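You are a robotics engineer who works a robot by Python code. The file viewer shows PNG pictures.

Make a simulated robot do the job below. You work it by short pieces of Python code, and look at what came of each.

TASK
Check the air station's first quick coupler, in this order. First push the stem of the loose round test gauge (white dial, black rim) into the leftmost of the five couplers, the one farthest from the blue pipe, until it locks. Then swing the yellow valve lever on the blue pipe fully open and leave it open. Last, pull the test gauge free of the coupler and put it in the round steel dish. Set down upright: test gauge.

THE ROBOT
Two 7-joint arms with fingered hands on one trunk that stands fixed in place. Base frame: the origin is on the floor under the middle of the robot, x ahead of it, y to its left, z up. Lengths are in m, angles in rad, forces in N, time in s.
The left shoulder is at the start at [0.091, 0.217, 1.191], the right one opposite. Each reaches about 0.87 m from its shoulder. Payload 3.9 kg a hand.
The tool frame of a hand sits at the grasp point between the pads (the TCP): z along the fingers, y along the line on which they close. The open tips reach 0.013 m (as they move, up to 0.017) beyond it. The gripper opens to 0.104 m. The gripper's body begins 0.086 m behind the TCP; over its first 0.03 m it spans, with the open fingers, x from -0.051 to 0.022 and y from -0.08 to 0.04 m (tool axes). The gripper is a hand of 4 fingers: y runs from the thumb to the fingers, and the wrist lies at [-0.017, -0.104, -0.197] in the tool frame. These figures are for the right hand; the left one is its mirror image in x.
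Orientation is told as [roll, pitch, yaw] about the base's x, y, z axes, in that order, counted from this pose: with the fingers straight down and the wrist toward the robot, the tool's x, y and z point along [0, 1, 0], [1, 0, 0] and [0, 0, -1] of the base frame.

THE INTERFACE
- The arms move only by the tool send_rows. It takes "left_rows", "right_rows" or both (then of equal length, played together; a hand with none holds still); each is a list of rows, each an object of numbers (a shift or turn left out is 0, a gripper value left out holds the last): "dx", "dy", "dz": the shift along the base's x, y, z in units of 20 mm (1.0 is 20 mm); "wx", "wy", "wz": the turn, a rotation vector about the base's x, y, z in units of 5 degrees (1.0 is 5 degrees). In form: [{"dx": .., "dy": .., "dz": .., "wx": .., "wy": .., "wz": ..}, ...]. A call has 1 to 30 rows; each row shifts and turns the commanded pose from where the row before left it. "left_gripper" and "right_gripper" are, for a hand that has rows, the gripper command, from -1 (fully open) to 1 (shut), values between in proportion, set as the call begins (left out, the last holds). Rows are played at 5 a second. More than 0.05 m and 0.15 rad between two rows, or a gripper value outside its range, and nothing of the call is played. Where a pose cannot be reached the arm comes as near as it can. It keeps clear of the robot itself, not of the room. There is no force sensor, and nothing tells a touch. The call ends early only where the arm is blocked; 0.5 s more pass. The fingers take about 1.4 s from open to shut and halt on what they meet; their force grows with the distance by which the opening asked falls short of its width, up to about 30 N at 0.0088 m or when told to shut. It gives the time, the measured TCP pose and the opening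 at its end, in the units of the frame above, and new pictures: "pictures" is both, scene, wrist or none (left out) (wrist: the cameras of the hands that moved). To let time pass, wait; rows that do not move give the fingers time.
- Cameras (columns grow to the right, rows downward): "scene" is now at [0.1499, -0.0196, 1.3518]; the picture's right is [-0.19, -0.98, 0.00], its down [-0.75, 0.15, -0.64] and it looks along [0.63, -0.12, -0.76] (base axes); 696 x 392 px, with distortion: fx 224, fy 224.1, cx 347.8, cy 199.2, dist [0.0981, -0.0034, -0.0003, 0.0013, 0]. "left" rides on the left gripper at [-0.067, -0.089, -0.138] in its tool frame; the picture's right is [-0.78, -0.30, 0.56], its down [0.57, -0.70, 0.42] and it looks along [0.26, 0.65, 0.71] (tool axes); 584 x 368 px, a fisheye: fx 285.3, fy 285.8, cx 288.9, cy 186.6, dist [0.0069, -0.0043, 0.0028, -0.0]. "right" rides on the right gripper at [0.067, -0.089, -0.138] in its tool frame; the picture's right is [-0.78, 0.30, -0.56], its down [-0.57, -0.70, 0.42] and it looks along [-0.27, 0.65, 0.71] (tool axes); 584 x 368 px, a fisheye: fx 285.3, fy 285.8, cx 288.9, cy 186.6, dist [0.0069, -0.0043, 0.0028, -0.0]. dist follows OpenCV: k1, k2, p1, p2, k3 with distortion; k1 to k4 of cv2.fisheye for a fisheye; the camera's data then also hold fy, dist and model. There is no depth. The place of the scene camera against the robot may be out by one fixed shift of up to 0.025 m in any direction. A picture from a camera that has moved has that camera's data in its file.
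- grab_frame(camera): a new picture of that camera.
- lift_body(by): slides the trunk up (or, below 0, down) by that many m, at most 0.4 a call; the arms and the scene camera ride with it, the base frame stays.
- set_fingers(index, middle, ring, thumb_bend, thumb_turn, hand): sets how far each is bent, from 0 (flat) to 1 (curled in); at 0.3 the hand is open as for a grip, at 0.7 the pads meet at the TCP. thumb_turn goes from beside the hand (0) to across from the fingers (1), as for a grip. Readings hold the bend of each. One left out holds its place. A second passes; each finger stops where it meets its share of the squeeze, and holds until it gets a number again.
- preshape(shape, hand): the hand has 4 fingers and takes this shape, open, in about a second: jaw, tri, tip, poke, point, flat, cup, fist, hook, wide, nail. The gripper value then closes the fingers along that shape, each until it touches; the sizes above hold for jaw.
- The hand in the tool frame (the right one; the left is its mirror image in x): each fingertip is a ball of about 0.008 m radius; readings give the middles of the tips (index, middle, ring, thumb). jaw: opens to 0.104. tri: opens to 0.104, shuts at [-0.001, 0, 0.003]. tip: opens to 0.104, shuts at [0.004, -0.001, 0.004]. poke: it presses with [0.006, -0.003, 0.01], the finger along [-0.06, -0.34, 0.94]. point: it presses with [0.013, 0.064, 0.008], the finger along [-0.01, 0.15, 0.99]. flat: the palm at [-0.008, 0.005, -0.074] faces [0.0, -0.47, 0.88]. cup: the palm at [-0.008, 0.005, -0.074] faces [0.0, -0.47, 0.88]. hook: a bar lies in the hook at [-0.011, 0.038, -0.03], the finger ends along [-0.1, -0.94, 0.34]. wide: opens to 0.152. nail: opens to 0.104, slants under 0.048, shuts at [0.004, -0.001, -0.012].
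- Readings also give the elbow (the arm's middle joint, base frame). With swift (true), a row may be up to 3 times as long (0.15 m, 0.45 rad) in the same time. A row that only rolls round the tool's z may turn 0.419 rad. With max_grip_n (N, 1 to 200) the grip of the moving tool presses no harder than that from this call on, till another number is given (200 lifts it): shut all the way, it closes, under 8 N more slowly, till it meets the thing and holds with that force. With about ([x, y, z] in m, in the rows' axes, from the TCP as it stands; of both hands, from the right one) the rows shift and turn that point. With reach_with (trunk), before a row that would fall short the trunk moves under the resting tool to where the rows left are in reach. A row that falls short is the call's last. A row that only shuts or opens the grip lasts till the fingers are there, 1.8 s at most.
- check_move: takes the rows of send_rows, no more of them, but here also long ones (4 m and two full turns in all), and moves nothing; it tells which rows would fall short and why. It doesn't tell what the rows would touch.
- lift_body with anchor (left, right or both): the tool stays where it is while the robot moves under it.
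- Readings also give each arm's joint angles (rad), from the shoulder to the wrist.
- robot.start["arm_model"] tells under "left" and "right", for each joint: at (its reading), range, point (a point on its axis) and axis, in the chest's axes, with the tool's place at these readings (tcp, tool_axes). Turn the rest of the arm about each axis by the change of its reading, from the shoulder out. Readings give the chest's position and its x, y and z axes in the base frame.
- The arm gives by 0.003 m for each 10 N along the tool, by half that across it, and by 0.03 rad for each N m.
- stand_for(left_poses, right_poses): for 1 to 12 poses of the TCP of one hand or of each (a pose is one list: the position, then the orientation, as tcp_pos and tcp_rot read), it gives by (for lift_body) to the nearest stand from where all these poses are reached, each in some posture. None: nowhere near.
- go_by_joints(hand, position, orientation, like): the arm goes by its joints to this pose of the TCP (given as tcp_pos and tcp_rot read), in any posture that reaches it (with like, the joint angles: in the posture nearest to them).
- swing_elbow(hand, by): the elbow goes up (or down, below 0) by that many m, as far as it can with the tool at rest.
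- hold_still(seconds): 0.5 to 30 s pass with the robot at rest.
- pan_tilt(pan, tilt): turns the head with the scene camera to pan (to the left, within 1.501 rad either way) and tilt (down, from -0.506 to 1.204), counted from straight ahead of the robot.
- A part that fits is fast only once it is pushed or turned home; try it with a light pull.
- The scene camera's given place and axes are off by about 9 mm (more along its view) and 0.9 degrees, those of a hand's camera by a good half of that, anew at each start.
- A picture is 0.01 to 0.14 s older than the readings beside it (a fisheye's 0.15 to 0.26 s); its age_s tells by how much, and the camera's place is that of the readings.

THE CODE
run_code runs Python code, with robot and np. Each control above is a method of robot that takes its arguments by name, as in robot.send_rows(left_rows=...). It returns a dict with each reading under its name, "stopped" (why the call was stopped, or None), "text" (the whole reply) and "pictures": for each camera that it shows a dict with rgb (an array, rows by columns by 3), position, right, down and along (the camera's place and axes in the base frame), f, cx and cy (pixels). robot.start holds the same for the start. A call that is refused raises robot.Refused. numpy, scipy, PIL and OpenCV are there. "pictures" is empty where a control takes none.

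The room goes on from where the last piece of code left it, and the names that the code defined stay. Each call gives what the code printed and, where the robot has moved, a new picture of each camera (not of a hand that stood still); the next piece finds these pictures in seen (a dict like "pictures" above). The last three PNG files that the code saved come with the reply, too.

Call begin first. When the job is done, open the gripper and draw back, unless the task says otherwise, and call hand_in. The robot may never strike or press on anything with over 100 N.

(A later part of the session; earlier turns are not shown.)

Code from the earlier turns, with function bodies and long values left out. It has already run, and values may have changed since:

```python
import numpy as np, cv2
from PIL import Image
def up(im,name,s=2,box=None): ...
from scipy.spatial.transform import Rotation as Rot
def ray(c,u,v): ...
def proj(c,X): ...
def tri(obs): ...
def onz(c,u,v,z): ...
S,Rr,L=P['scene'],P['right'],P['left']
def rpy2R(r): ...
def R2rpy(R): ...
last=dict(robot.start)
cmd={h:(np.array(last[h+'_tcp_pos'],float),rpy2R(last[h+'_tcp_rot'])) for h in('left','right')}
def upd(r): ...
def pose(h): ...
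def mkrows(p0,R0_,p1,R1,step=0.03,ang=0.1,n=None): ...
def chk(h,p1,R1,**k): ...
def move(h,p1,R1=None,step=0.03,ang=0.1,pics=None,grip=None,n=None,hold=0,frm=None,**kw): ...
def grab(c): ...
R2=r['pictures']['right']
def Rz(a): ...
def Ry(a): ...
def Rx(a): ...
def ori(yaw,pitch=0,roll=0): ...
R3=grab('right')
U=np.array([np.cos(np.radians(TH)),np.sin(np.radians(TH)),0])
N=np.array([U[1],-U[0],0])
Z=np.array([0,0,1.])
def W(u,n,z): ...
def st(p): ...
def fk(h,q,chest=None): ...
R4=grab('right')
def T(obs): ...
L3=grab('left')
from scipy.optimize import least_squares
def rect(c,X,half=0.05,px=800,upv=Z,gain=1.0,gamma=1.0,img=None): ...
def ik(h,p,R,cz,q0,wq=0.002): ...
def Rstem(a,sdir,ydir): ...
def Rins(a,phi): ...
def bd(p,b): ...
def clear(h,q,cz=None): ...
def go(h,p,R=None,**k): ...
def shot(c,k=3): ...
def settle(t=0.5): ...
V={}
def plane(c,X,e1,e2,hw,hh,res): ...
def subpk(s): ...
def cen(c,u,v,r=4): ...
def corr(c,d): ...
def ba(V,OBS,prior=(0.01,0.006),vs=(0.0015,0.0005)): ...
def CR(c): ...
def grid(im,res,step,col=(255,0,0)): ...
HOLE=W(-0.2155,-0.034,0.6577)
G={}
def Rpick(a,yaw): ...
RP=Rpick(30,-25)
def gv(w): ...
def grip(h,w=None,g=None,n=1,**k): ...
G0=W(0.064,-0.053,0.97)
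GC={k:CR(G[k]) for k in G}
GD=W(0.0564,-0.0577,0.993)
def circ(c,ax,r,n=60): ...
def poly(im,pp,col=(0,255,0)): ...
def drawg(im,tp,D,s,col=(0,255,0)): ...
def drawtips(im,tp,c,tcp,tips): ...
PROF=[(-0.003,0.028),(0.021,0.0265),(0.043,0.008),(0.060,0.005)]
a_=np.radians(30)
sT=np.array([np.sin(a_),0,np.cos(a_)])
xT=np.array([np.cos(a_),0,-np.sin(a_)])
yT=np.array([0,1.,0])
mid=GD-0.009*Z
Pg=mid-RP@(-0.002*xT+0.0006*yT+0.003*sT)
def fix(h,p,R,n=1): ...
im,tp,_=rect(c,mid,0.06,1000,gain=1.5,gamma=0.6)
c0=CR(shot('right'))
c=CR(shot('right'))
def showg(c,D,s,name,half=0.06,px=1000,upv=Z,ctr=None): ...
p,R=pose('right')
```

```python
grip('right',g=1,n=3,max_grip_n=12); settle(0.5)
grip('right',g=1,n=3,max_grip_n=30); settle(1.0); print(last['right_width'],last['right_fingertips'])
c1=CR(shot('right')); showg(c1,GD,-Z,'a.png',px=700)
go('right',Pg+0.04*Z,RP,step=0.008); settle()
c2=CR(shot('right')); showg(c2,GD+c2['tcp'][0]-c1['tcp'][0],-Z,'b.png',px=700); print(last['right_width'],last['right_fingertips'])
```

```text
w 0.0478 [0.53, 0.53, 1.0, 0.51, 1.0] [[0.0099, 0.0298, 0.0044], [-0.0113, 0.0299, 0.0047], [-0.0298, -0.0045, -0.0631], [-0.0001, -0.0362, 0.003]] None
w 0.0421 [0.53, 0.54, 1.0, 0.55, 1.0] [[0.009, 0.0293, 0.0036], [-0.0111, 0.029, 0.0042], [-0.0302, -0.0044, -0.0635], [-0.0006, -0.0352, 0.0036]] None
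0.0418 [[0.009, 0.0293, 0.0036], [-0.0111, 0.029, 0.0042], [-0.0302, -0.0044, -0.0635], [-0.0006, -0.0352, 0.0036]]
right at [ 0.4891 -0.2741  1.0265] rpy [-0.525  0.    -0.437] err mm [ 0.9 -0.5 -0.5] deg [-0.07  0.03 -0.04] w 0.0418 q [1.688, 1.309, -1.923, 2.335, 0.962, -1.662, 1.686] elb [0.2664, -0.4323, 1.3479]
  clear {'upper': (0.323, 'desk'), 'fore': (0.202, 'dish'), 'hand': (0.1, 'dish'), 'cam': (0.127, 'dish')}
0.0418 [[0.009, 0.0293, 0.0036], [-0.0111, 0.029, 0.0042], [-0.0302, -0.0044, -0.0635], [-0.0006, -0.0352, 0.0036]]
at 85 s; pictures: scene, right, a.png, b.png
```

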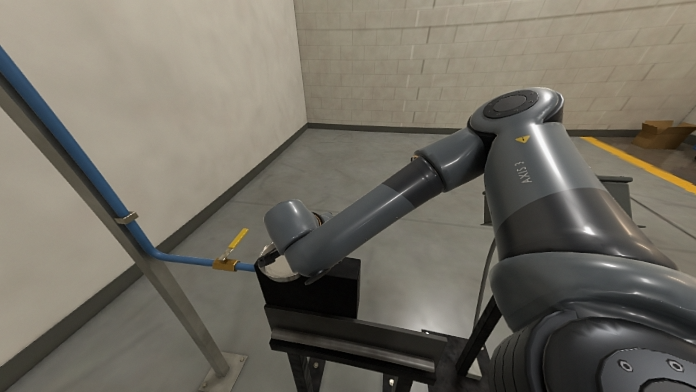

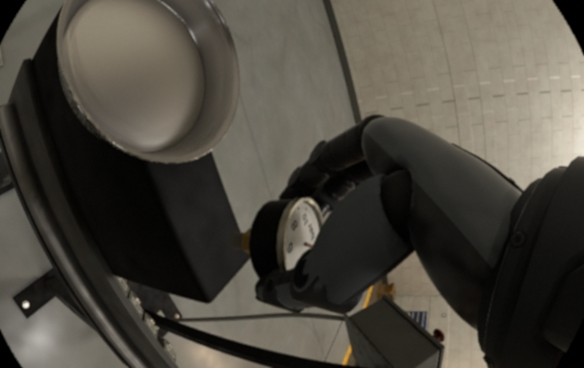

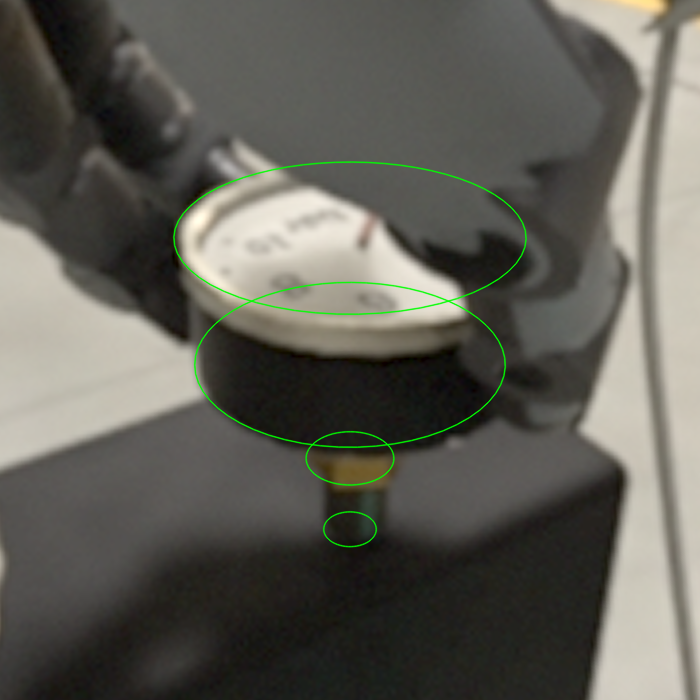

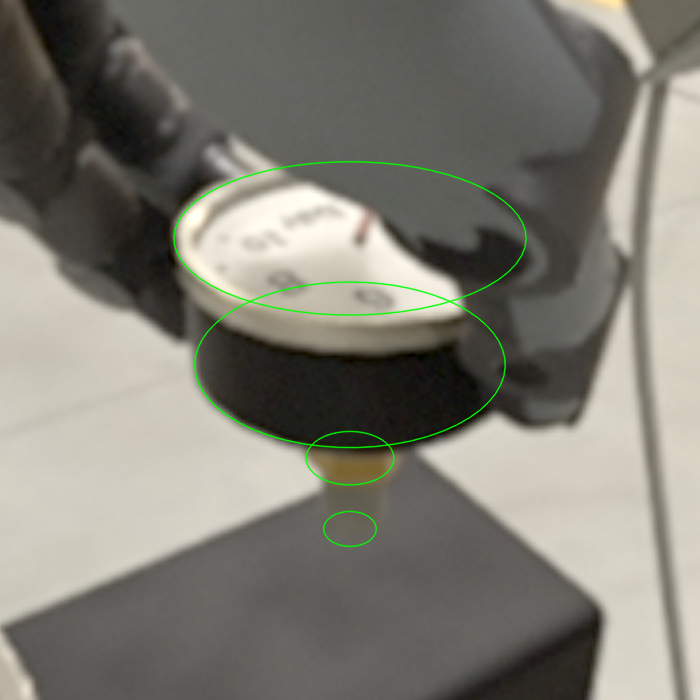

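```python
pk,Rk=c1['tcp']; D_t=Rk.T@(GD-pk); s_t=Rk.T@(-Z); print(D_t,s_t)
go('right',W(0.0,-0.02,1.09),RP)
go('left',W(0.16,-0.25,1.0),ori(-45,-30))
M={}
def meas(k):
    settle(); l=shot('left'); l['rt']=pose('right'); r=CR(shot('right')); M[k]=(l,r)
meas('a')
go('right',W(0.0,-0.02,1.09),Rpick(30,-70)); meas('b')
go('right',W(0.0,-0.02,1.09),Rpick(30,-115)); meas('c')
ims=[];ims2=[];TL={};TR={}
for k in M:
    l,r=M[k]; p,R=l['rt']; D=p+R@D_t; s=R@s_t
    im,tp,TL[k]=rect(l,D+0.03*s,0.045,460,upv=-s,gain=1.3,gamma=0.7); ims.append(im)
    im,tp,TR[k]=rect(r,D+0.03*s,0.045,460,upv=-s,gain=1.3,gamma=0.7); ims2.append(im)
Image.fromarray(np.vstack([np.hstack(ims),np.hstack(ims2)])).save('a.png')
```

```text
[-0.0044  0.0011 -0.0052] [0.5012 0.     0.8653]
right at [ 0.4748 -0.3418  1.0903] rpy [-0.525 -0.001 -0.436] err mm [0.1 0.4 0.3] deg [-0.1  -0.02  0.02] w 0.0418 q [1.754, 1.625, -1.885, 2.435, 0.962, -1.644, 1.442] elb [0.1901, -0.4728, 1.3605]
  clear {'upper': (0.313, 'desk'), 'fore': (0.268, 'dish'), 'hand': (0.18, 'dish'), 'cam': (0.182, 'dish')}
left at [ 0.4251 -0.0674  1.0011] rpy [ 0.003 -0.521 -0.784] err mm [-0.1 -1.   1.1] deg [0.21 0.   0.17] w 0.1038 q [0.768, 0.958, -1.019, 2.344, -2.859, 0.81, -2.175] elb [0.2655, 0.4199, 1.1421]
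  clear {'upper': (0.55, 'dish'), 'fore': (0.302, 'dish'), 'hand': (0.153, 'dish'), 'cam': (0.263, 'dish')}
right at [ 0.4732 -0.3428  1.0898] rpy [-0.525 -0.001 -1.218] err mm [-1.5 -0.6 -0.2] deg [-0.08  0.06  0.21] w 0.041 q [1.864, 1.333, -1.923, 2.065, 1.536, -1.92, 1.997] elb [0.255, -0.4286, 1.3785]
  clear {'upper': (0.351, 'desk'), 'fore': (0.258, 'dish'), 'hand': (0.18, 'dish'), 'cam': (0.181, 'dish')}
right at [ 0.475  -0.3427  1.0884] rpy [-0.523  0.003 -2.001] err mm [ 0.3 -0.5 -1.6] deg [ 0.14 -0.1   0.35] w 0.0413 q [1.944, 1.18, -2.073, 1.656, 2.091, -1.967, 2.435] elb [0.2851, -0.3941, 1.3946]
  clear {'upper': (0.382, 'desk'), 'fore': (0.256, 'dish'), 'hand': (0.183, 'dish'), 'cam': (0.183, 'dish')}
at 95 s; pictures: scene, right, left, a.png
```

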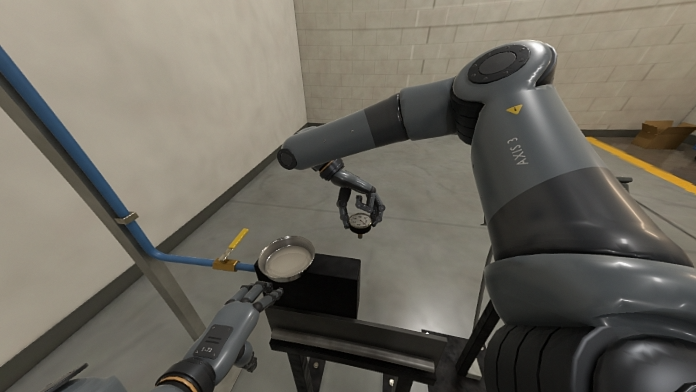

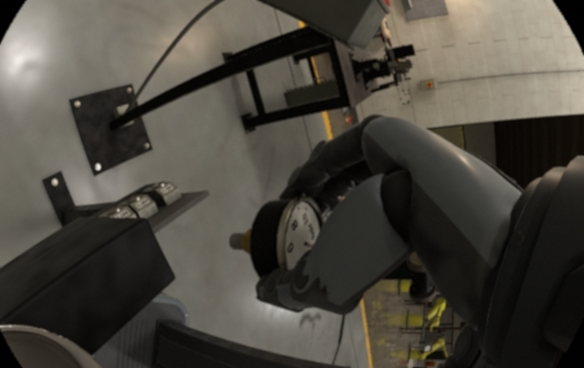

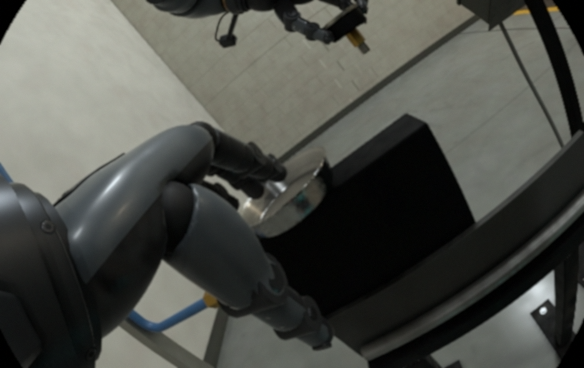

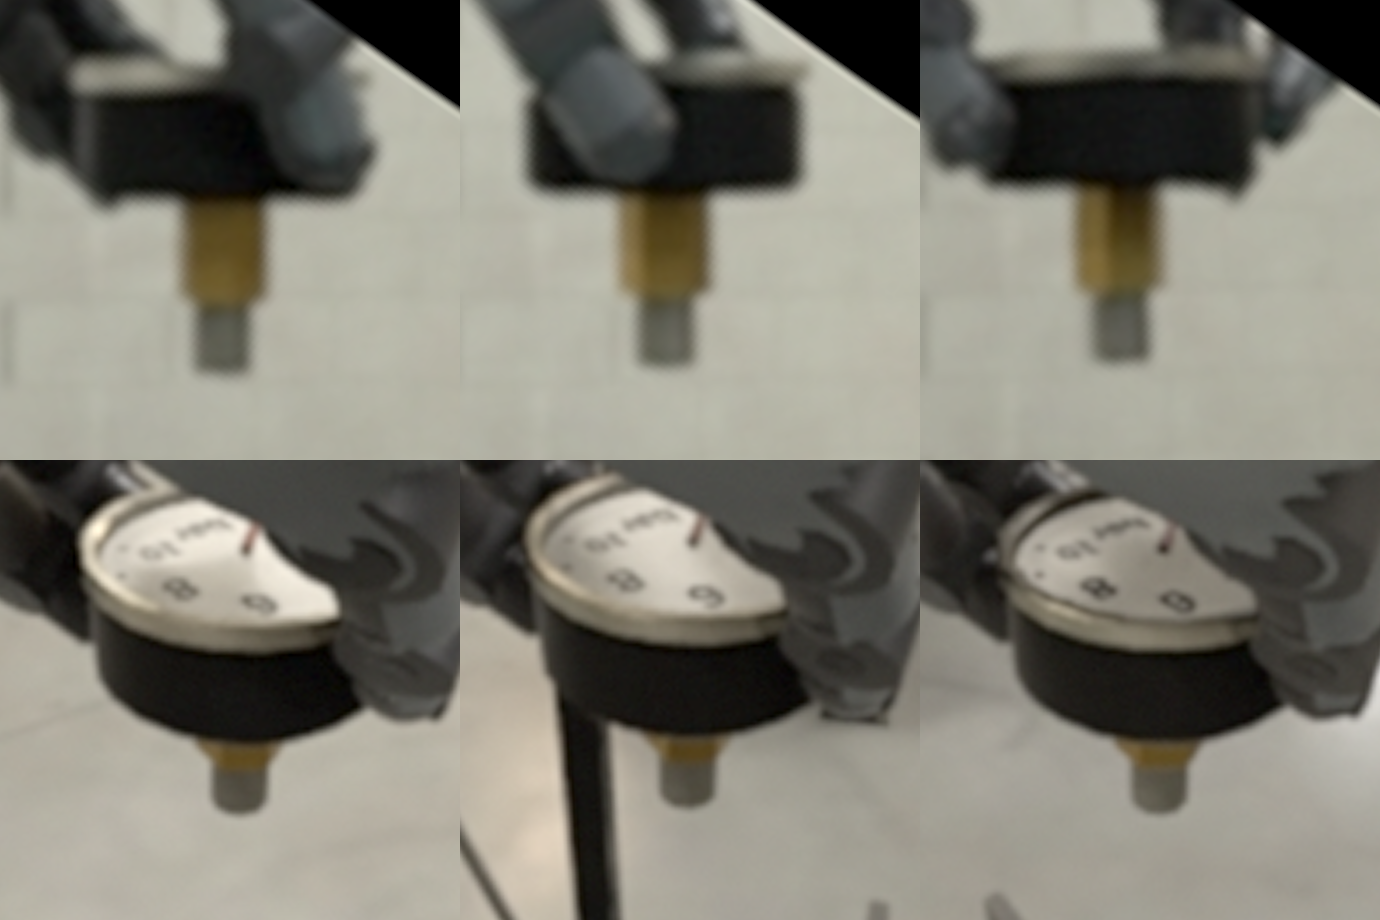

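```python
for nm,c in [('c0',c0),('c1',c1),('c2',c2)]+[(k,M[k][1]) for k in M]+[(k,CR(V[k])) for k in 'abcefgh']:
    p,R=c['tcp']; Mc=np.stack([c['right'],c['down'],c['along']],1)
    print(nm,R.T@(c['position']-p),R.T@Mc[:,2],R.T@Mc[:,0])
ims=[cv2.resize(c['rgb'][180:320,215:335],None,fx=4,fy=4,interpolation=cv2.INTER_CUBIC) for c in (c0,c1,c2,M['a'][1],M['b'][1],M['c'][1])]
ims=[np.clip(255*(i/255*1.4)**0.7,0,255).astype(np.uint8) for i in ims]
for i in ims: grid(i,0,0)
Image.fromarray(np.vstack([np.hstack(ims[:3]),np.hstack(ims[3:])])).save('a.png')
```

```text
c0 [ 0.0686 -0.0926 -0.1379] [-0.2653  0.6527  0.7096] [-0.7741  0.2946 -0.5603]
c1 [ 0.0685 -0.0929 -0.1378] [-0.2641  0.6538  0.7091] [-0.7737  0.2954 -0.5605]
c2 [ 0.0684 -0.0933 -0.1385] [-0.2626  0.6565  0.7071] [-0.7717  0.2971 -0.5624]
a [ 0.068  -0.0941 -0.138 ] [-0.2618  0.6545  0.7093] [-0.7725  0.2985 -0.5605]
b [ 0.0683 -0.0925 -0.1409] [-0.262   0.6538  0.7099] [-0.7732  0.298  -0.5597]
c [ 0.0683 -0.0941 -0.1386] [-0.2618  0.6542  0.7096] [-0.7733  0.2977 -0.5598]
a [ 0.0677 -0.0935 -0.1391] [-0.2611  0.6549  0.7092] [-0.7745  0.2964 -0.5588]
b [ 0.0667 -0.0931 -0.1395] [-0.2635  0.6544  0.7088] [-0.7736  0.2956 -0.5605]
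c [ 0.0659 -0.0934 -0.1382] [-0.2637  0.6534  0.7096] [-0.7734  0.2964 -0.5603]
e [ 0.0669 -0.0944 -0.1388] [-0.2608  0.654   0.7102] [-0.7736  0.2985 -0.559 ]
f [ 0.0675 -0.0934 -0.1395] [-0.2622  0.6546  0.709 ] [-0.7739  0.2963 -0.5597]
g [ 0.0672 -0.0928 -0.1381] [-0.2632  0.6553  0.708 ] [-0.7737  0.295  -0.5606]
h [ 0.0662 -0.0925 -0.1393] [-0.262   0.6563  0.7076] [-0.7733  0.2958 -0.5607]
at 95 s; pictures: a.png
```

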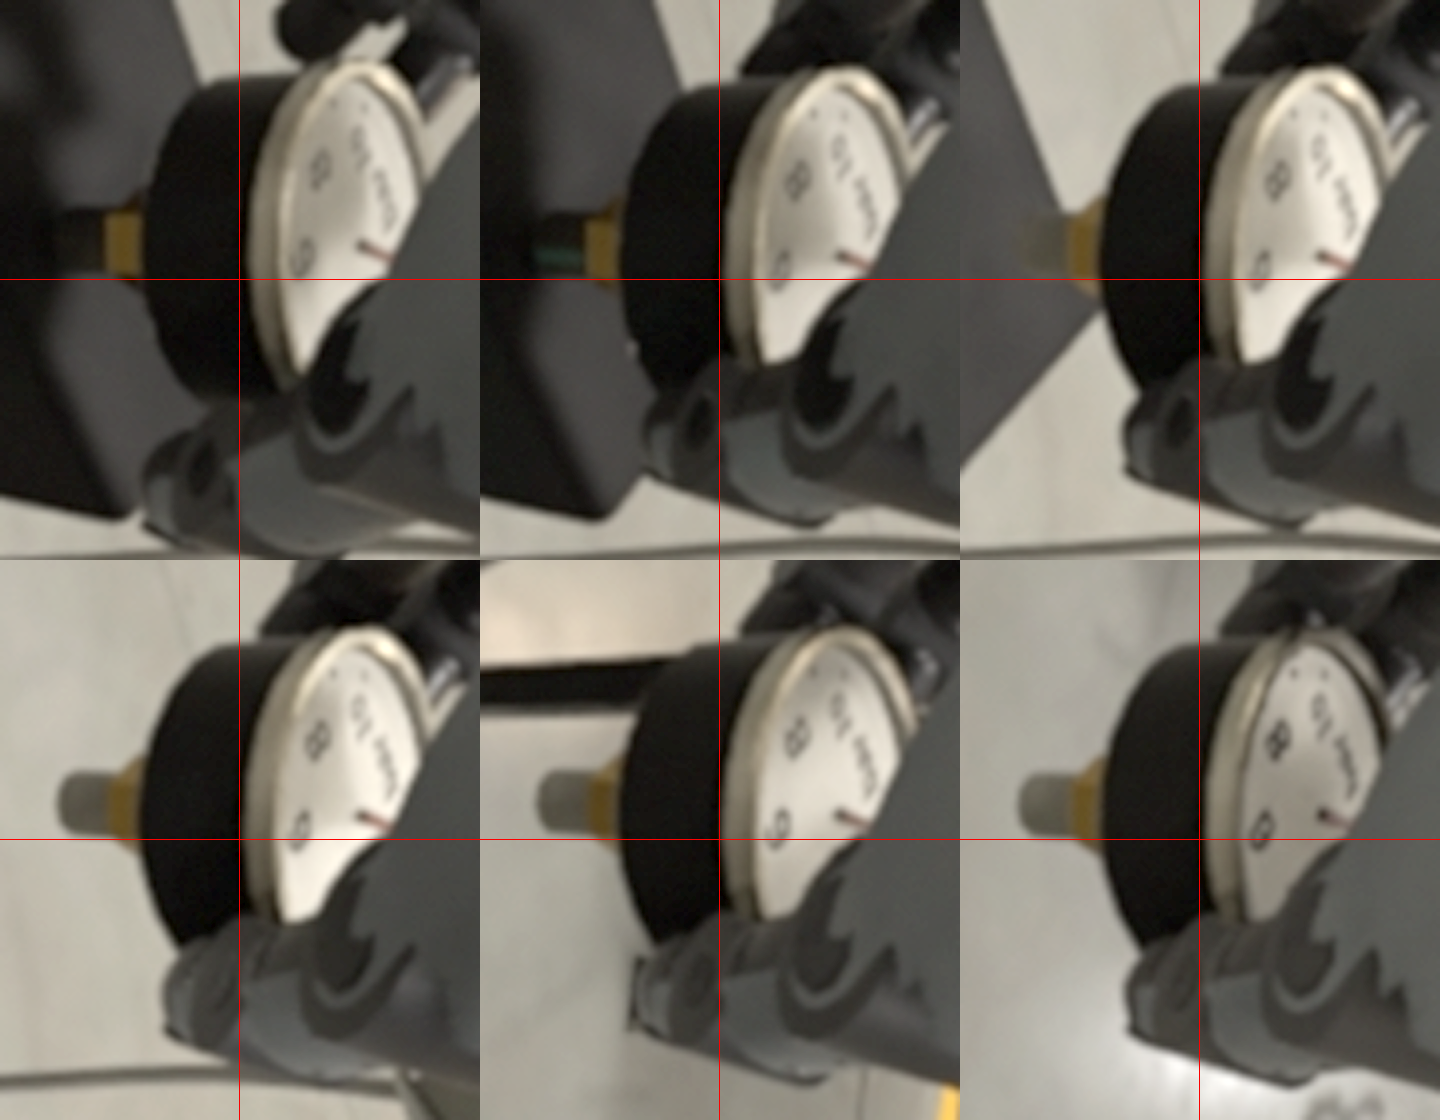

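```python
allc=[c0,c1,c2]+[M[k][1] for k in M]+[CR(V[k]) for k in 'abcefghijk']+[CR(G[k]) for k in G]
def camR(c): return np.stack([c['right'],c['down'],c['along']],1)
mt=np.mean([c['tcp'][1].T@(c['position']-c['tcp'][0]) for c in allc],0)
mR=Rot.from_matrix([c['tcp'][1].T@camR(c) for c in allc]).mean().as_matrix(); print(mt)
def tcpc(c):
    R=camR(c)@mR.T; return c['position']-R@mt,R
def look(k=3):
    settle(); c=CR(shot('right',k)); c['tcp']=tcpc(c); return c
# gauge reference just before the grasp, in camera-derived tool frame
p,R=tcpc(c0); D_t=R.T@(GD-p); s_t=R.T@(-Z); print(D_t,s_t)
ob=[(M['a'][1],TR['a'](246,92),-0.001),(M['a'][1],TR['a'](240,337),0.060)]
tl={'a':((225,200),(222,373)),'b':((206,140),(205,365)),'c':((200,190),(201,362))}
def f(x):
    D=x[:3]; s=x[3:6]/np.linalg.norm(x[3:6]); r=[]
    for c,uv,d in ob:
        p,R=tcpc(c); r+=list((proj(c,p+R@(D+d*s))-uv)/0.4)
    for k,(a,b) in tl.items():
        l=M[k][0]; p,R=tcpc(M[k][1]); nrm=np.cross(ray(l,*TL[k](*a))[1],ray(l,*TL[k](*b))[1]); nrm/=np.linalg.norm(nrm)
        r.append(nrm@(R@s)/np.radians(0.6))
    r+=list((D-D_t)/0.002); r.append((D-D_t)@s_t/0.0005); r.append(np.linalg.norm(x[3:6])-1)
    return np.array(r)
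so=least_squares(f,np.r_[D_t,s_t]); Dh=so.x[:3]; sh=so.x[3:]/np.linalg.norm(so.x[3:]); print(Dh,sh,np.degrees(np.arccos(sh@s_t)),so.fun)
for nm,c,D,s in (('a.png',c0,D_t,s_t),('b.png',M['b'][1],Dh,sh)):
    p,R=tcpc(c); showg(c,p+R@D,R@s,nm,half=0.04,px=700,ctr=p+R@(D+0.03*s))
```

```text
[ 0.0675 -0.0936 -0.139 ]
[-0.005   0.0006 -0.0062] [ 0.5017 -0.0005  0.865 ]
[-0.007   0.     -0.0038] [0.4923 0.0287 0.87  ] 1.7835764086871206 [ 3.3453  0.3395 -2.8916 -0.6022 -1.0954 -1.8879 -2.1889 -0.9765 -0.2939
  1.1935  2.1707  0.0001]
at 95 s; pictures: a.png, b.png
```

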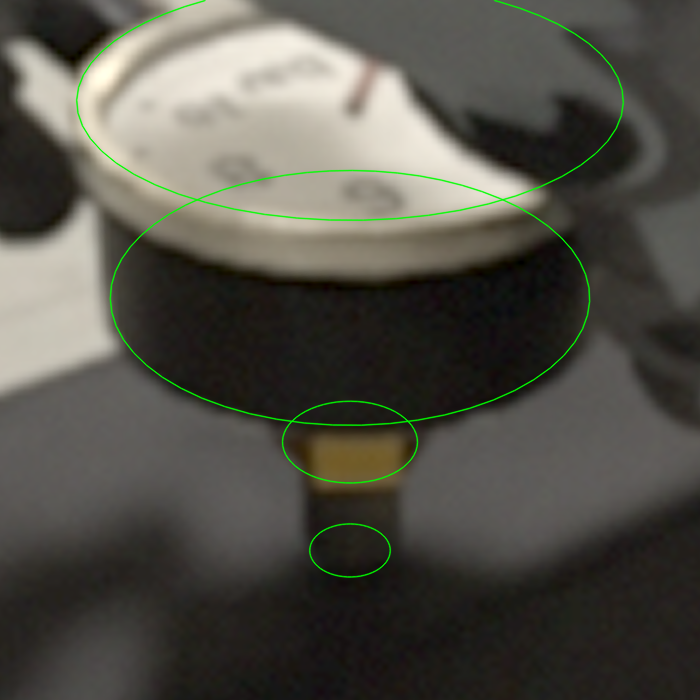

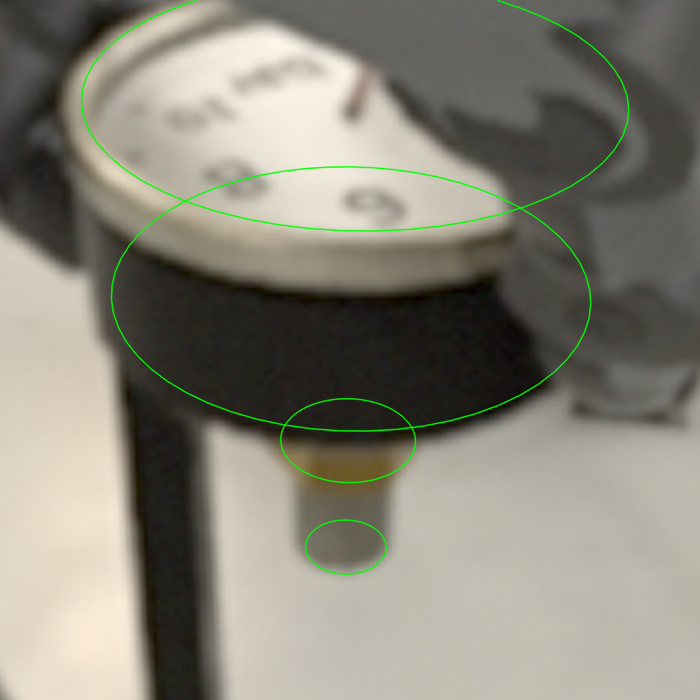

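```python
LG=0.0585
PROF=[(-0.0025,0.029),(0.022,0.0278),(0.0445,0.008),(LG,0.0053)]
ob=[(M['a'][1],TR['a'](246,92),-0.001),(M['a'][1],TR['a'](240,336),LG)]
p,R=tcpc(M['b'][1]); ti=rect(M['b'][1],p+R@(Dh+0.03*sh),0.04,700,upv=Z)[2]
ob+=[(M['b'][1],ti(352,116),-0.001),(M['b'][1],ti(341,541),LG)]
so=least_squares(f,np.r_[D_t,s_t]); Dh=so.x[:3]; sh=so.x[3:]/np.linalg.norm(so.x[3:]); print(Dh,sh,np.degrees(np.arccos(sh@s_t)),so.fun)
print('tip',Dh+LG*sh,'ref',D_t+LG*s_t)
p,R=tcpc(M['c'][1]); showg(M['c'][1],p+R@Dh,R@sh,'a.png',half=0.04,px=700,ctr=p+R@(Dh+0.03*sh))
go('left',W(0.33,-0.36,1.15),ori(0,0))
go('right',W(-0.15,0.03,1.05),Rpick(30,-45))
```

```text
[-0.0062 -0.0004 -0.0042] [0.4935 0.0304 0.8692] 1.849874082614989 [ 1.369  -0.2504 -2.1614 -1.4316  2.0665  0.5108 -0.7087  0.939  -0.8901
 -1.7833 -2.2476 -0.5795 -0.5126  1.0117  2.339  -0.    ]
tip [0.0227 0.0013 0.0466] ref [0.0243 0.0006 0.0444]
left at [0.4668 0.1309 1.1501] rpy [-0.002  0.002 -0.003] err mm [-0.8 -0.7  0.1] deg [-0.11  0.11 -0.17] w 0.1038 q [1.086, 1.326, -0.63, 2.199, -1.901, 1.557, -2.082] elb [0.2482, 0.4644, 1.2733]
  clear {'upper': (0.57, 'dish'), 'fore': (0.453, 'dish'), 'hand': (0.324, 'dish'), 'cam': (0.378, 'dish')}
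right at [ 0.4058 -0.4849  1.0516] rpy [-0.525  0.002 -0.782] err mm [ 1.9 -1.3  1.6] deg [0.02 0.14 0.19] w 0.0407 q [1.876, 1.96, -2.258, 2.384, 0.812, -1.581, 1.45] elb [0.095, -0.4995, 1.34]
  clear {'upper': (0.321, 'desk'), 'fore': (0.261, 'box'), 'hand': (0.187, 'box'), 'cam': (0.178, 'box')}
at 101 s; pictures: scene, right, left, a.png
```

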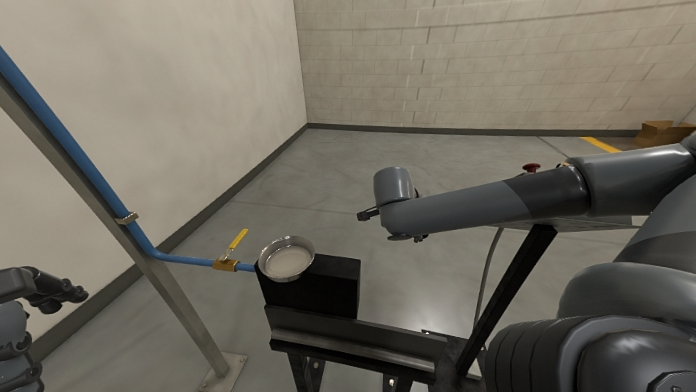

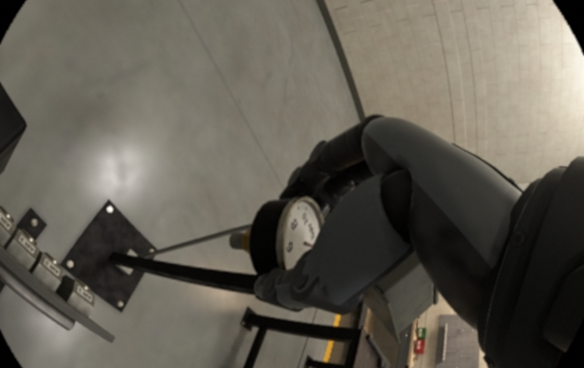

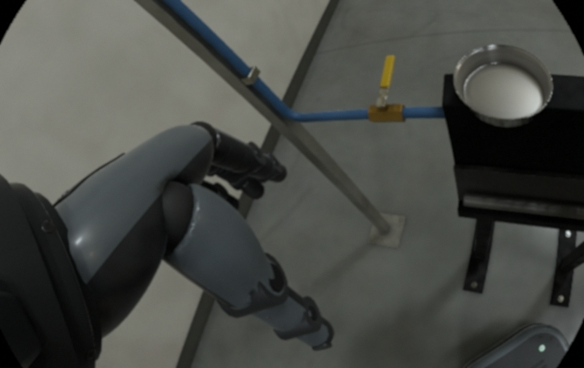

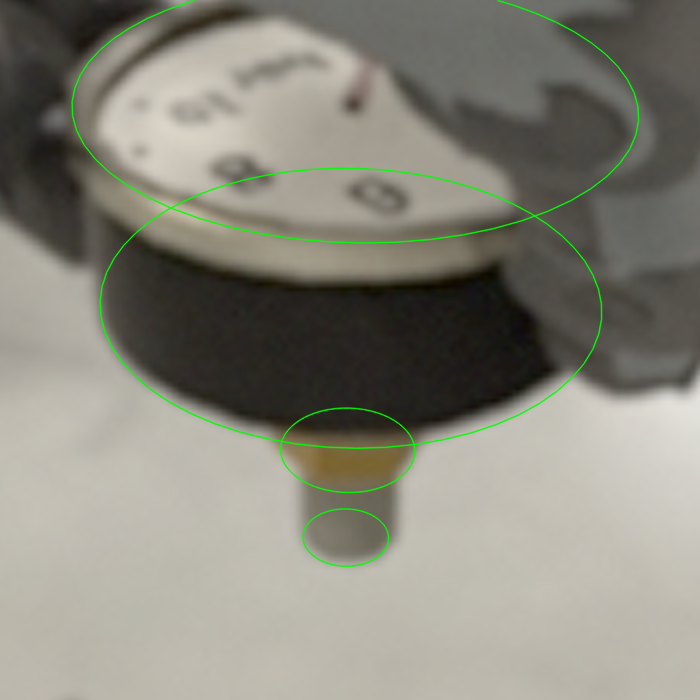

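```python
tip_t=np.array([0.023,0.0006,0.0452]); sh=np.array([0.497,0.02,0.868]); sh/=np.linalg.norm(sh); Dh=tip_t-LG*sh
def Ralign(s_tool,sdir,ydir):
    y=yT-(yT@s_tool)*s_tool; y/=np.linalg.norm(y); yd=ydir-(ydir@sdir)*sdir; yd/=np.linalg.norm(yd)
    return np.stack([sdir,yd,np.cross(sdir,yd)],1)@np.stack([s_tool,y,np.cross(s_tool,y)],1).T
RI=Ralign(sh,-N,0.5*U-0.866*Z)
r=go('right',W(-0.18,0.04,1.09),ori(-45,40))
if r is not None:
    r=upd(robot.lift_body(by=-0.28)); cmd['left']=pose('left'); cmd['right']=pose('right'); print(last['chest position'],st(pose('right')[0]),clear('right',last['right_joint angles']),clear('left',last['left_joint angles']))
    go('right',W(-0.2,0.06,0.75),Rins(40,-60))
```

```text
right at [ 0.3924 -0.5132  1.0896] rpy [ 0.002  0.696 -0.784] err mm [ 2.6 -1.3 -0.4] deg [-0.02 -0.15  0.01] w 0.0407 q [2.019, 2.077, -2.098, 1.864, 1.798, -1.513, 0.873] elb [0.0645, -0.4956, 1.3329]
  clear {'upper': (0.332, 'desk'), 'fore': (0.241, 'desk'), 'hand': (0.181, 'desk'), 'cam': (0.309, 'desk')}
[0.0016, -0.0003, 0.9701] [-0.1788  0.0419  0.8095] {'upper': (0.254, 'desk'), 'fore': (0.147, 'desk'), 'hand': (0.15, 'rail'), 'cam': (0.105, 'box')} {'upper': (0.5, 'dish'), 'fore': (0.291, 'dish'), 'hand': (0.213, 'dish'), 'cam': (0.224, 'dish')}
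right at [ 0.3884 -0.5403  0.751 ] rpy [0.876 1.047 0.784] err mm [-1.4 -0.2  1. ] deg [ 0.08  0.06 -0.25] w 0.0399 q [1.489, 1.342, -2.063, 0.963, 2.381, -1.815, -0.4] elb [0.2586, -0.4538, 1.0254]
  clear {'upper': (0.187, 'box'), 'fore': (0.154, 'box'), 'hand': (0.131, 'coup'), 'cam': (0.144, 'box')}
at 110 s; pictures: scene, right, left
```

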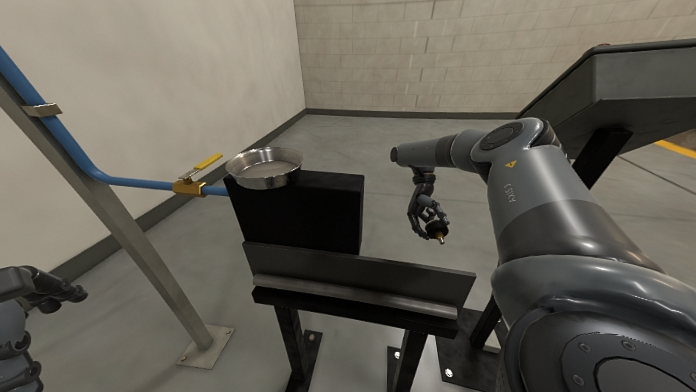

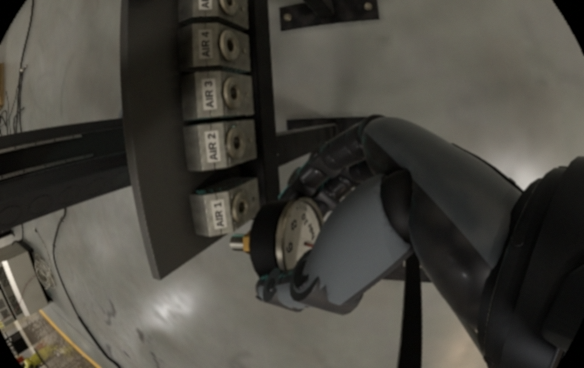

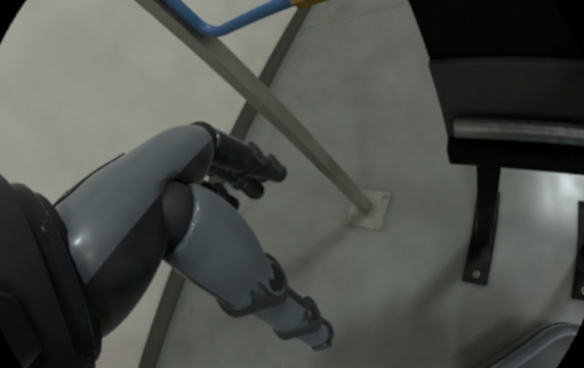

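```python
def Ptip(X,R): return X-R@tip_t
r=go('right',Ptip(HOLE+0.02*N,RI),RI,step=0.015,ang=0.05)
def showh(c,name,half=0.04,px=900):
    p,R=c['tcp']; D=p+R@(tip_t-LG*sh); s=R@sh; tip=p+R@tip_t
    im,tp,ti=rect(c,(tip+HOLE)/2+0.005*N,half,px,upv=N,gain=1.5,gamma=0.7)
    for d_,r_ in PROF[2:]+PROF[:1]: poly(im,tp(circ(D+s*d_,s,r_)))
    for r_ in (0.0063,0.0165): poly(im,tp(circ(HOLE,N,r_)),(255,0,0))
    Image.fromarray(im).save(name)
    print('tip-hole (u,n,z) mm',(st(tip)-st(HOLE))*1000,'axis',np.degrees([s@U,s@Z]),last['right_width'],last['right_fingertips']); return ti
c=look(); ti=showh(c,'a.png')
```

```text
right at [ 0.3637 -0.5326  0.6592] rpy [1.097 1.047 0.84 ] err mm [-0.3  0.3  0.6] deg [0.22 0.25 0.26] w 0.0399 q [1.15, 1.15, -1.957, 0.66, 2.512, -1.812, -0.459] elb [0.2773, -0.4353, 0.9496]
  clear {'upper': (0.127, 'rail'), 'fore': (0.107, 'rail'), 'hand': (0.088, 'coup'), 'cam': (0.151, 'coup')}
tip-hole (u,n,z) mm [-2.3444 21.2769 -0.3471] axis [-0.356   0.3308] 0.04 [[0.009, 0.0293, 0.0036], [-0.0107, 0.0289, 0.003], [-0.0302, -0.0044, -0.0635], [0.0021, -0.0347, 0.0032]]
at 112 s; pictures: scene, right, a.png
```

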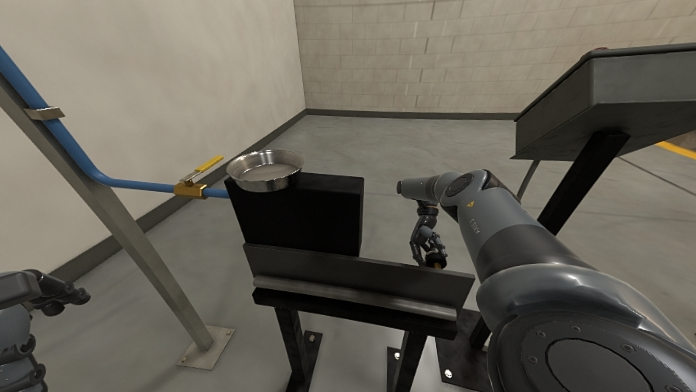

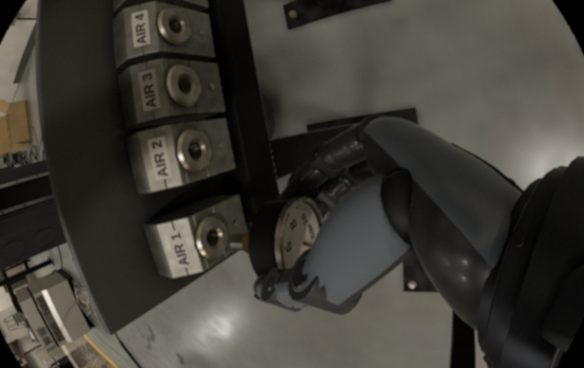

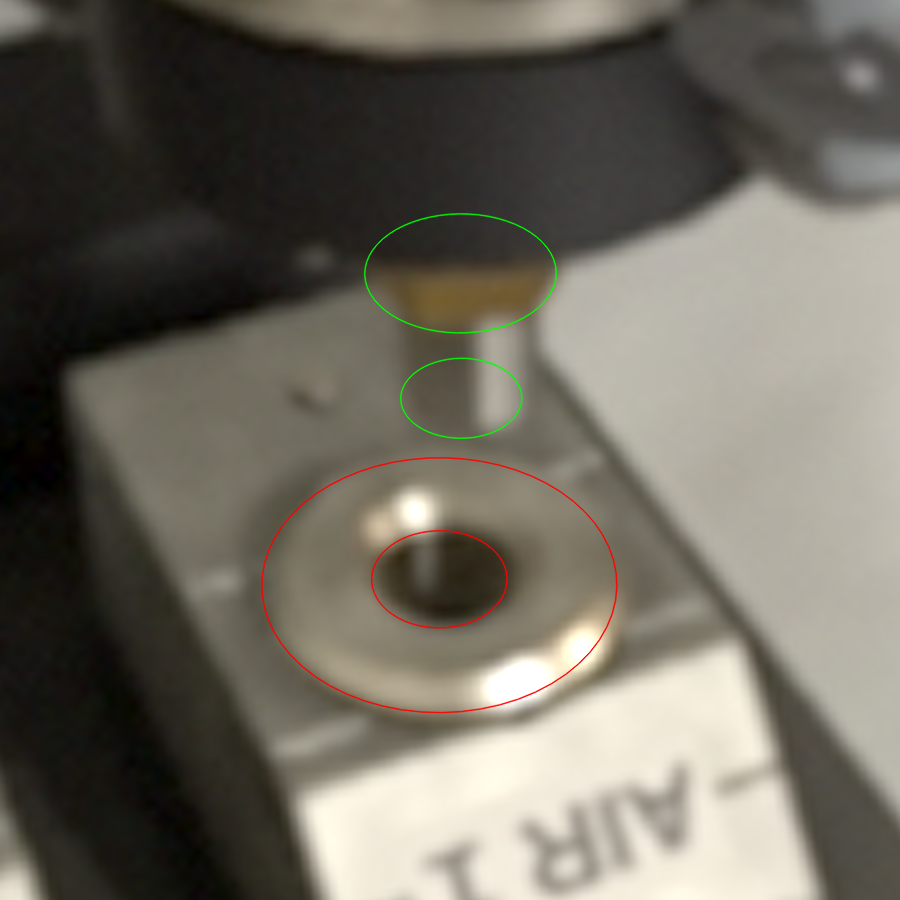

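```python
def nudge(du=0,dn=0,dz=0,h='right',step=0.004,hold=0,**k):
    return move(h,cmd[h][0]+(du*U+dn*N+dz*Z)/1000,step=step,hold=hold,**k)
nudge(1.7,-15,0)
c=look(); ti=showh(c,'a.png',half=0.03)
```

```text
right at [ 0.354  -0.5212  0.6593] rpy [1.099 1.051 0.84 ] err mm [-0.6 -0.1  0.7] deg [0.09 0.45 0.16] w 0.0394 q [1.203, 1.244, -1.99, 0.855, 2.512, -1.735, -0.4] elb [0.2643, -0.4542, 0.9719]
tip-hole (u,n,z) mm [ 0.2704  5.832  -0.6459] axis [-0.2625  0.3259] 0.0394 [[0.009, 0.0293, 0.0036], [-0.0107, 0.0289, 0.003], [-0.0302, -0.0044, -0.0635], [0.0011, -0.0343, 0.0032]]
at 114 s; pictures: scene, right, a.png
```

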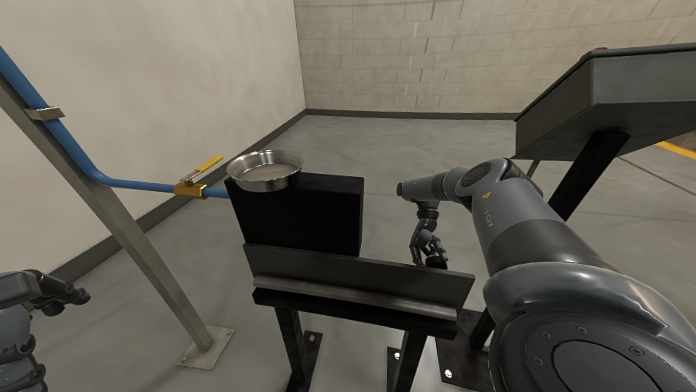

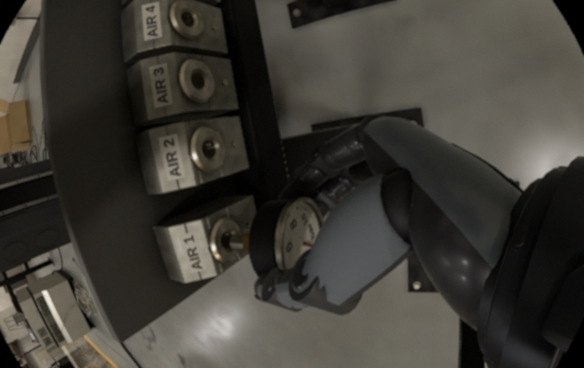

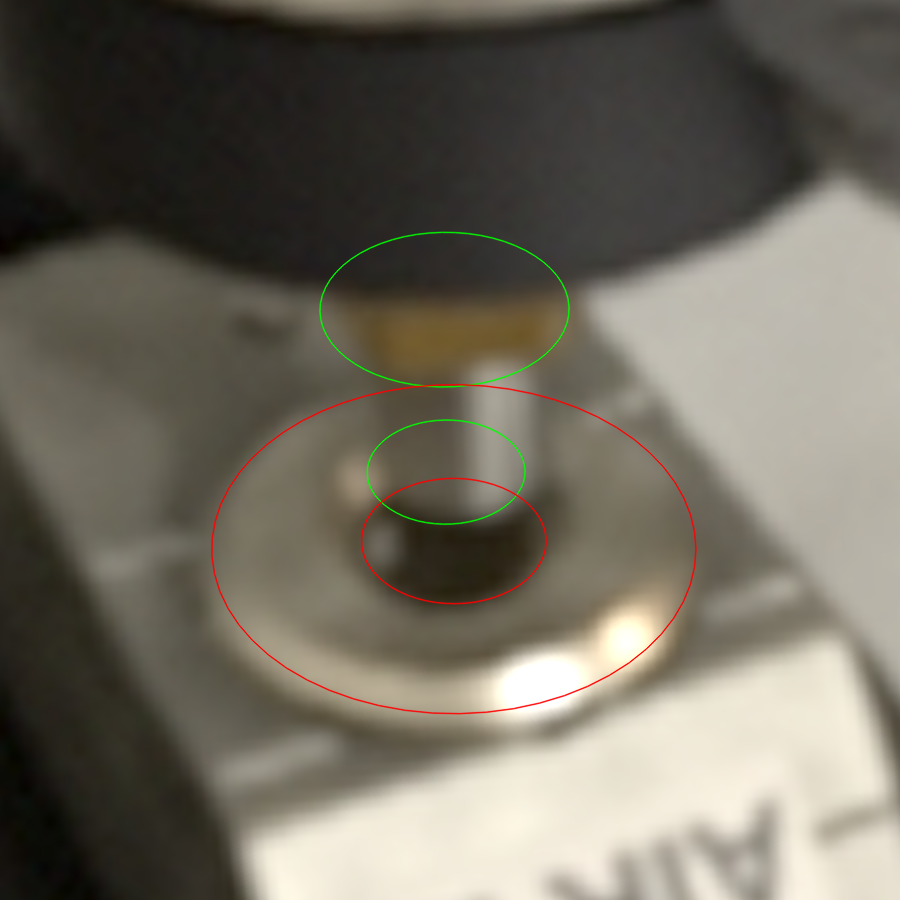

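```python
nudge(0.3,-4,0.8,step=0.002)
nudge(0,-6,0,step=0.002)
c=look(); ti=showh(c,'a.png',half=0.03)
```

```text
right at [ 0.3505 -0.5194  0.6587] rpy [1.096 1.05  0.84 ] err mm [-1.5 -1.3 -0.7] deg [0.07 0.35 0.31] w 0.0394 q [1.216, 1.272, -1.995, 0.908, 2.508, -1.716, -0.384] elb [0.2588, -0.4561, 0.9801]
right at [ 0.3505 -0.5167  0.6586] rpy [1.092 1.049 0.835] err mm [ 2.7 -2.9 -0.8] deg [0.04 0.22 0.22] w 0.0393 q [1.227, 1.288, -1.997, 0.939, 2.503, -1.702, -0.37] elb [0.2566, -0.4592, 0.9829]
tip-hole (u,n,z) mm [ 1.005  -0.1357  0.4861] axis [-0.2483  0.2134] 0.0393 [[0.0091, 0.0286, 0.0042], [-0.0108, 0.0299, 0.0045], [-0.0302, -0.0044, -0.0635], [-0.0026, -0.0341, 0.0032]]
at 117 s; pictures: scene, right, a.png
```

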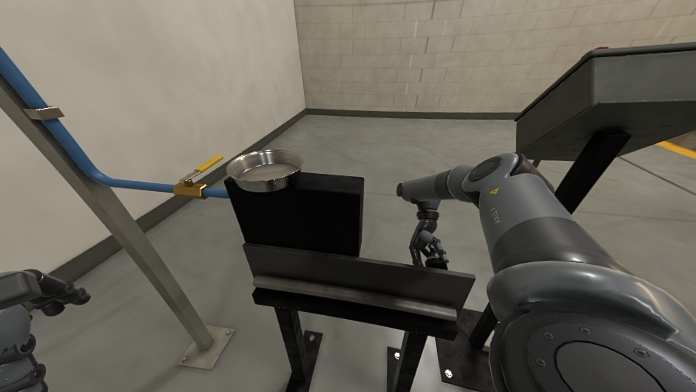

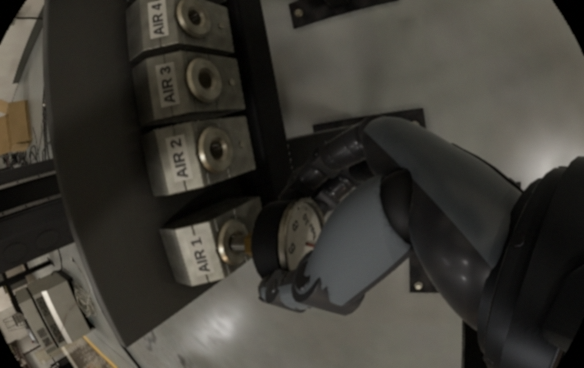

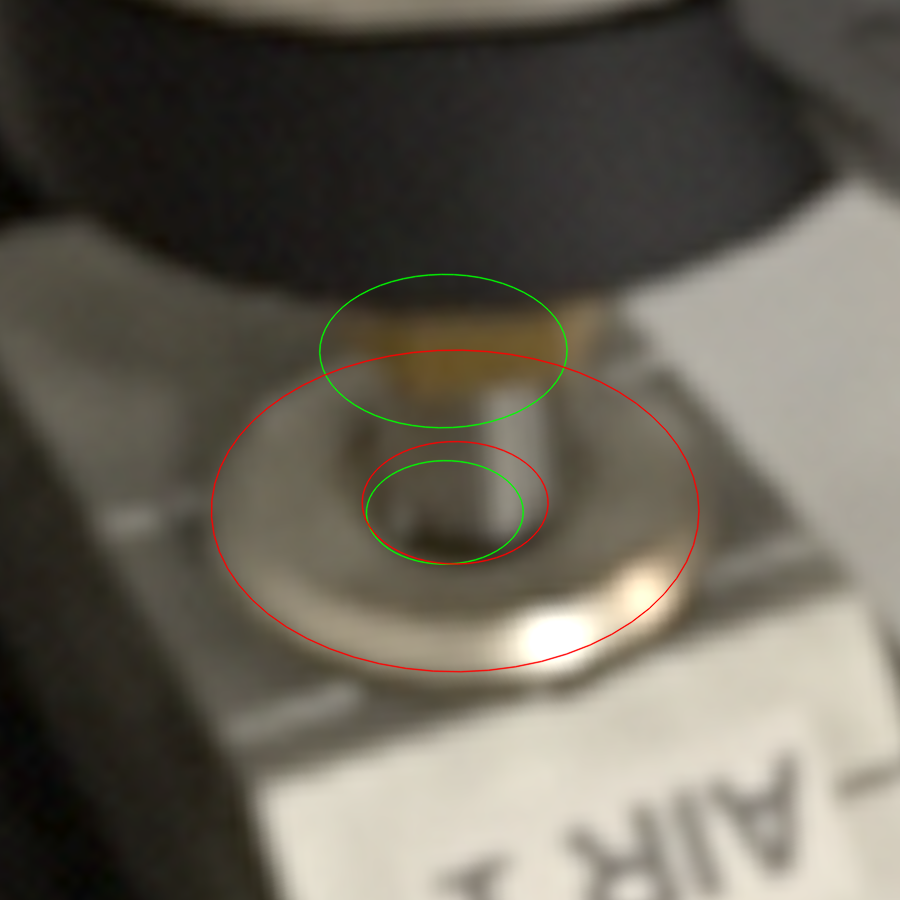

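```python
cA=c
nudge(0,7,0,step=0.003)
c=look(); ti=showh(c,'a.png',half=0.03); cB=c
def raw(cs,name,box=(205,180,335,320),s=4):
    ims=[cv2.resize(c['rgb'][box[1]:box[3],box[0]:box[2]],None,fx=s,fy=s,interpolation=cv2.INTER_CUBIC) for c in cs]
    ims=[np.clip(255*(i/255*1.5)**0.7,0,255).astype(np.uint8) for i in ims]
    for i in ims: grid(i,0,0)
    Image.fromarray(np.hstack(ims)).save(name)
raw([M['c'][1],cA,cB],'b.png')
```

```text
right at [ 0.3493 -0.5182  0.6605] rpy [1.094 1.047 0.841] err mm [-3.4  0.6  1.1] deg [0.16 0.19 0.47] w 0.0394 q [1.215, 1.272, -1.988, 0.908, 2.505, -1.717, -0.38] elb [0.2566, -0.4562, 0.9798]
tip-hole (u,n,z) mm [-0.4003  1.3517  0.197 ] axis [-0.2864  0.3485] 0.0394 [[0.0091, 0.0299, 0.0043], [-0.0108, 0.0299, 0.0045], [-0.0302, -0.0044, -0.0635], [0.0012, -0.0344, 0.0025]]
at 118 s; pictures: scene, a.png, b.png
```

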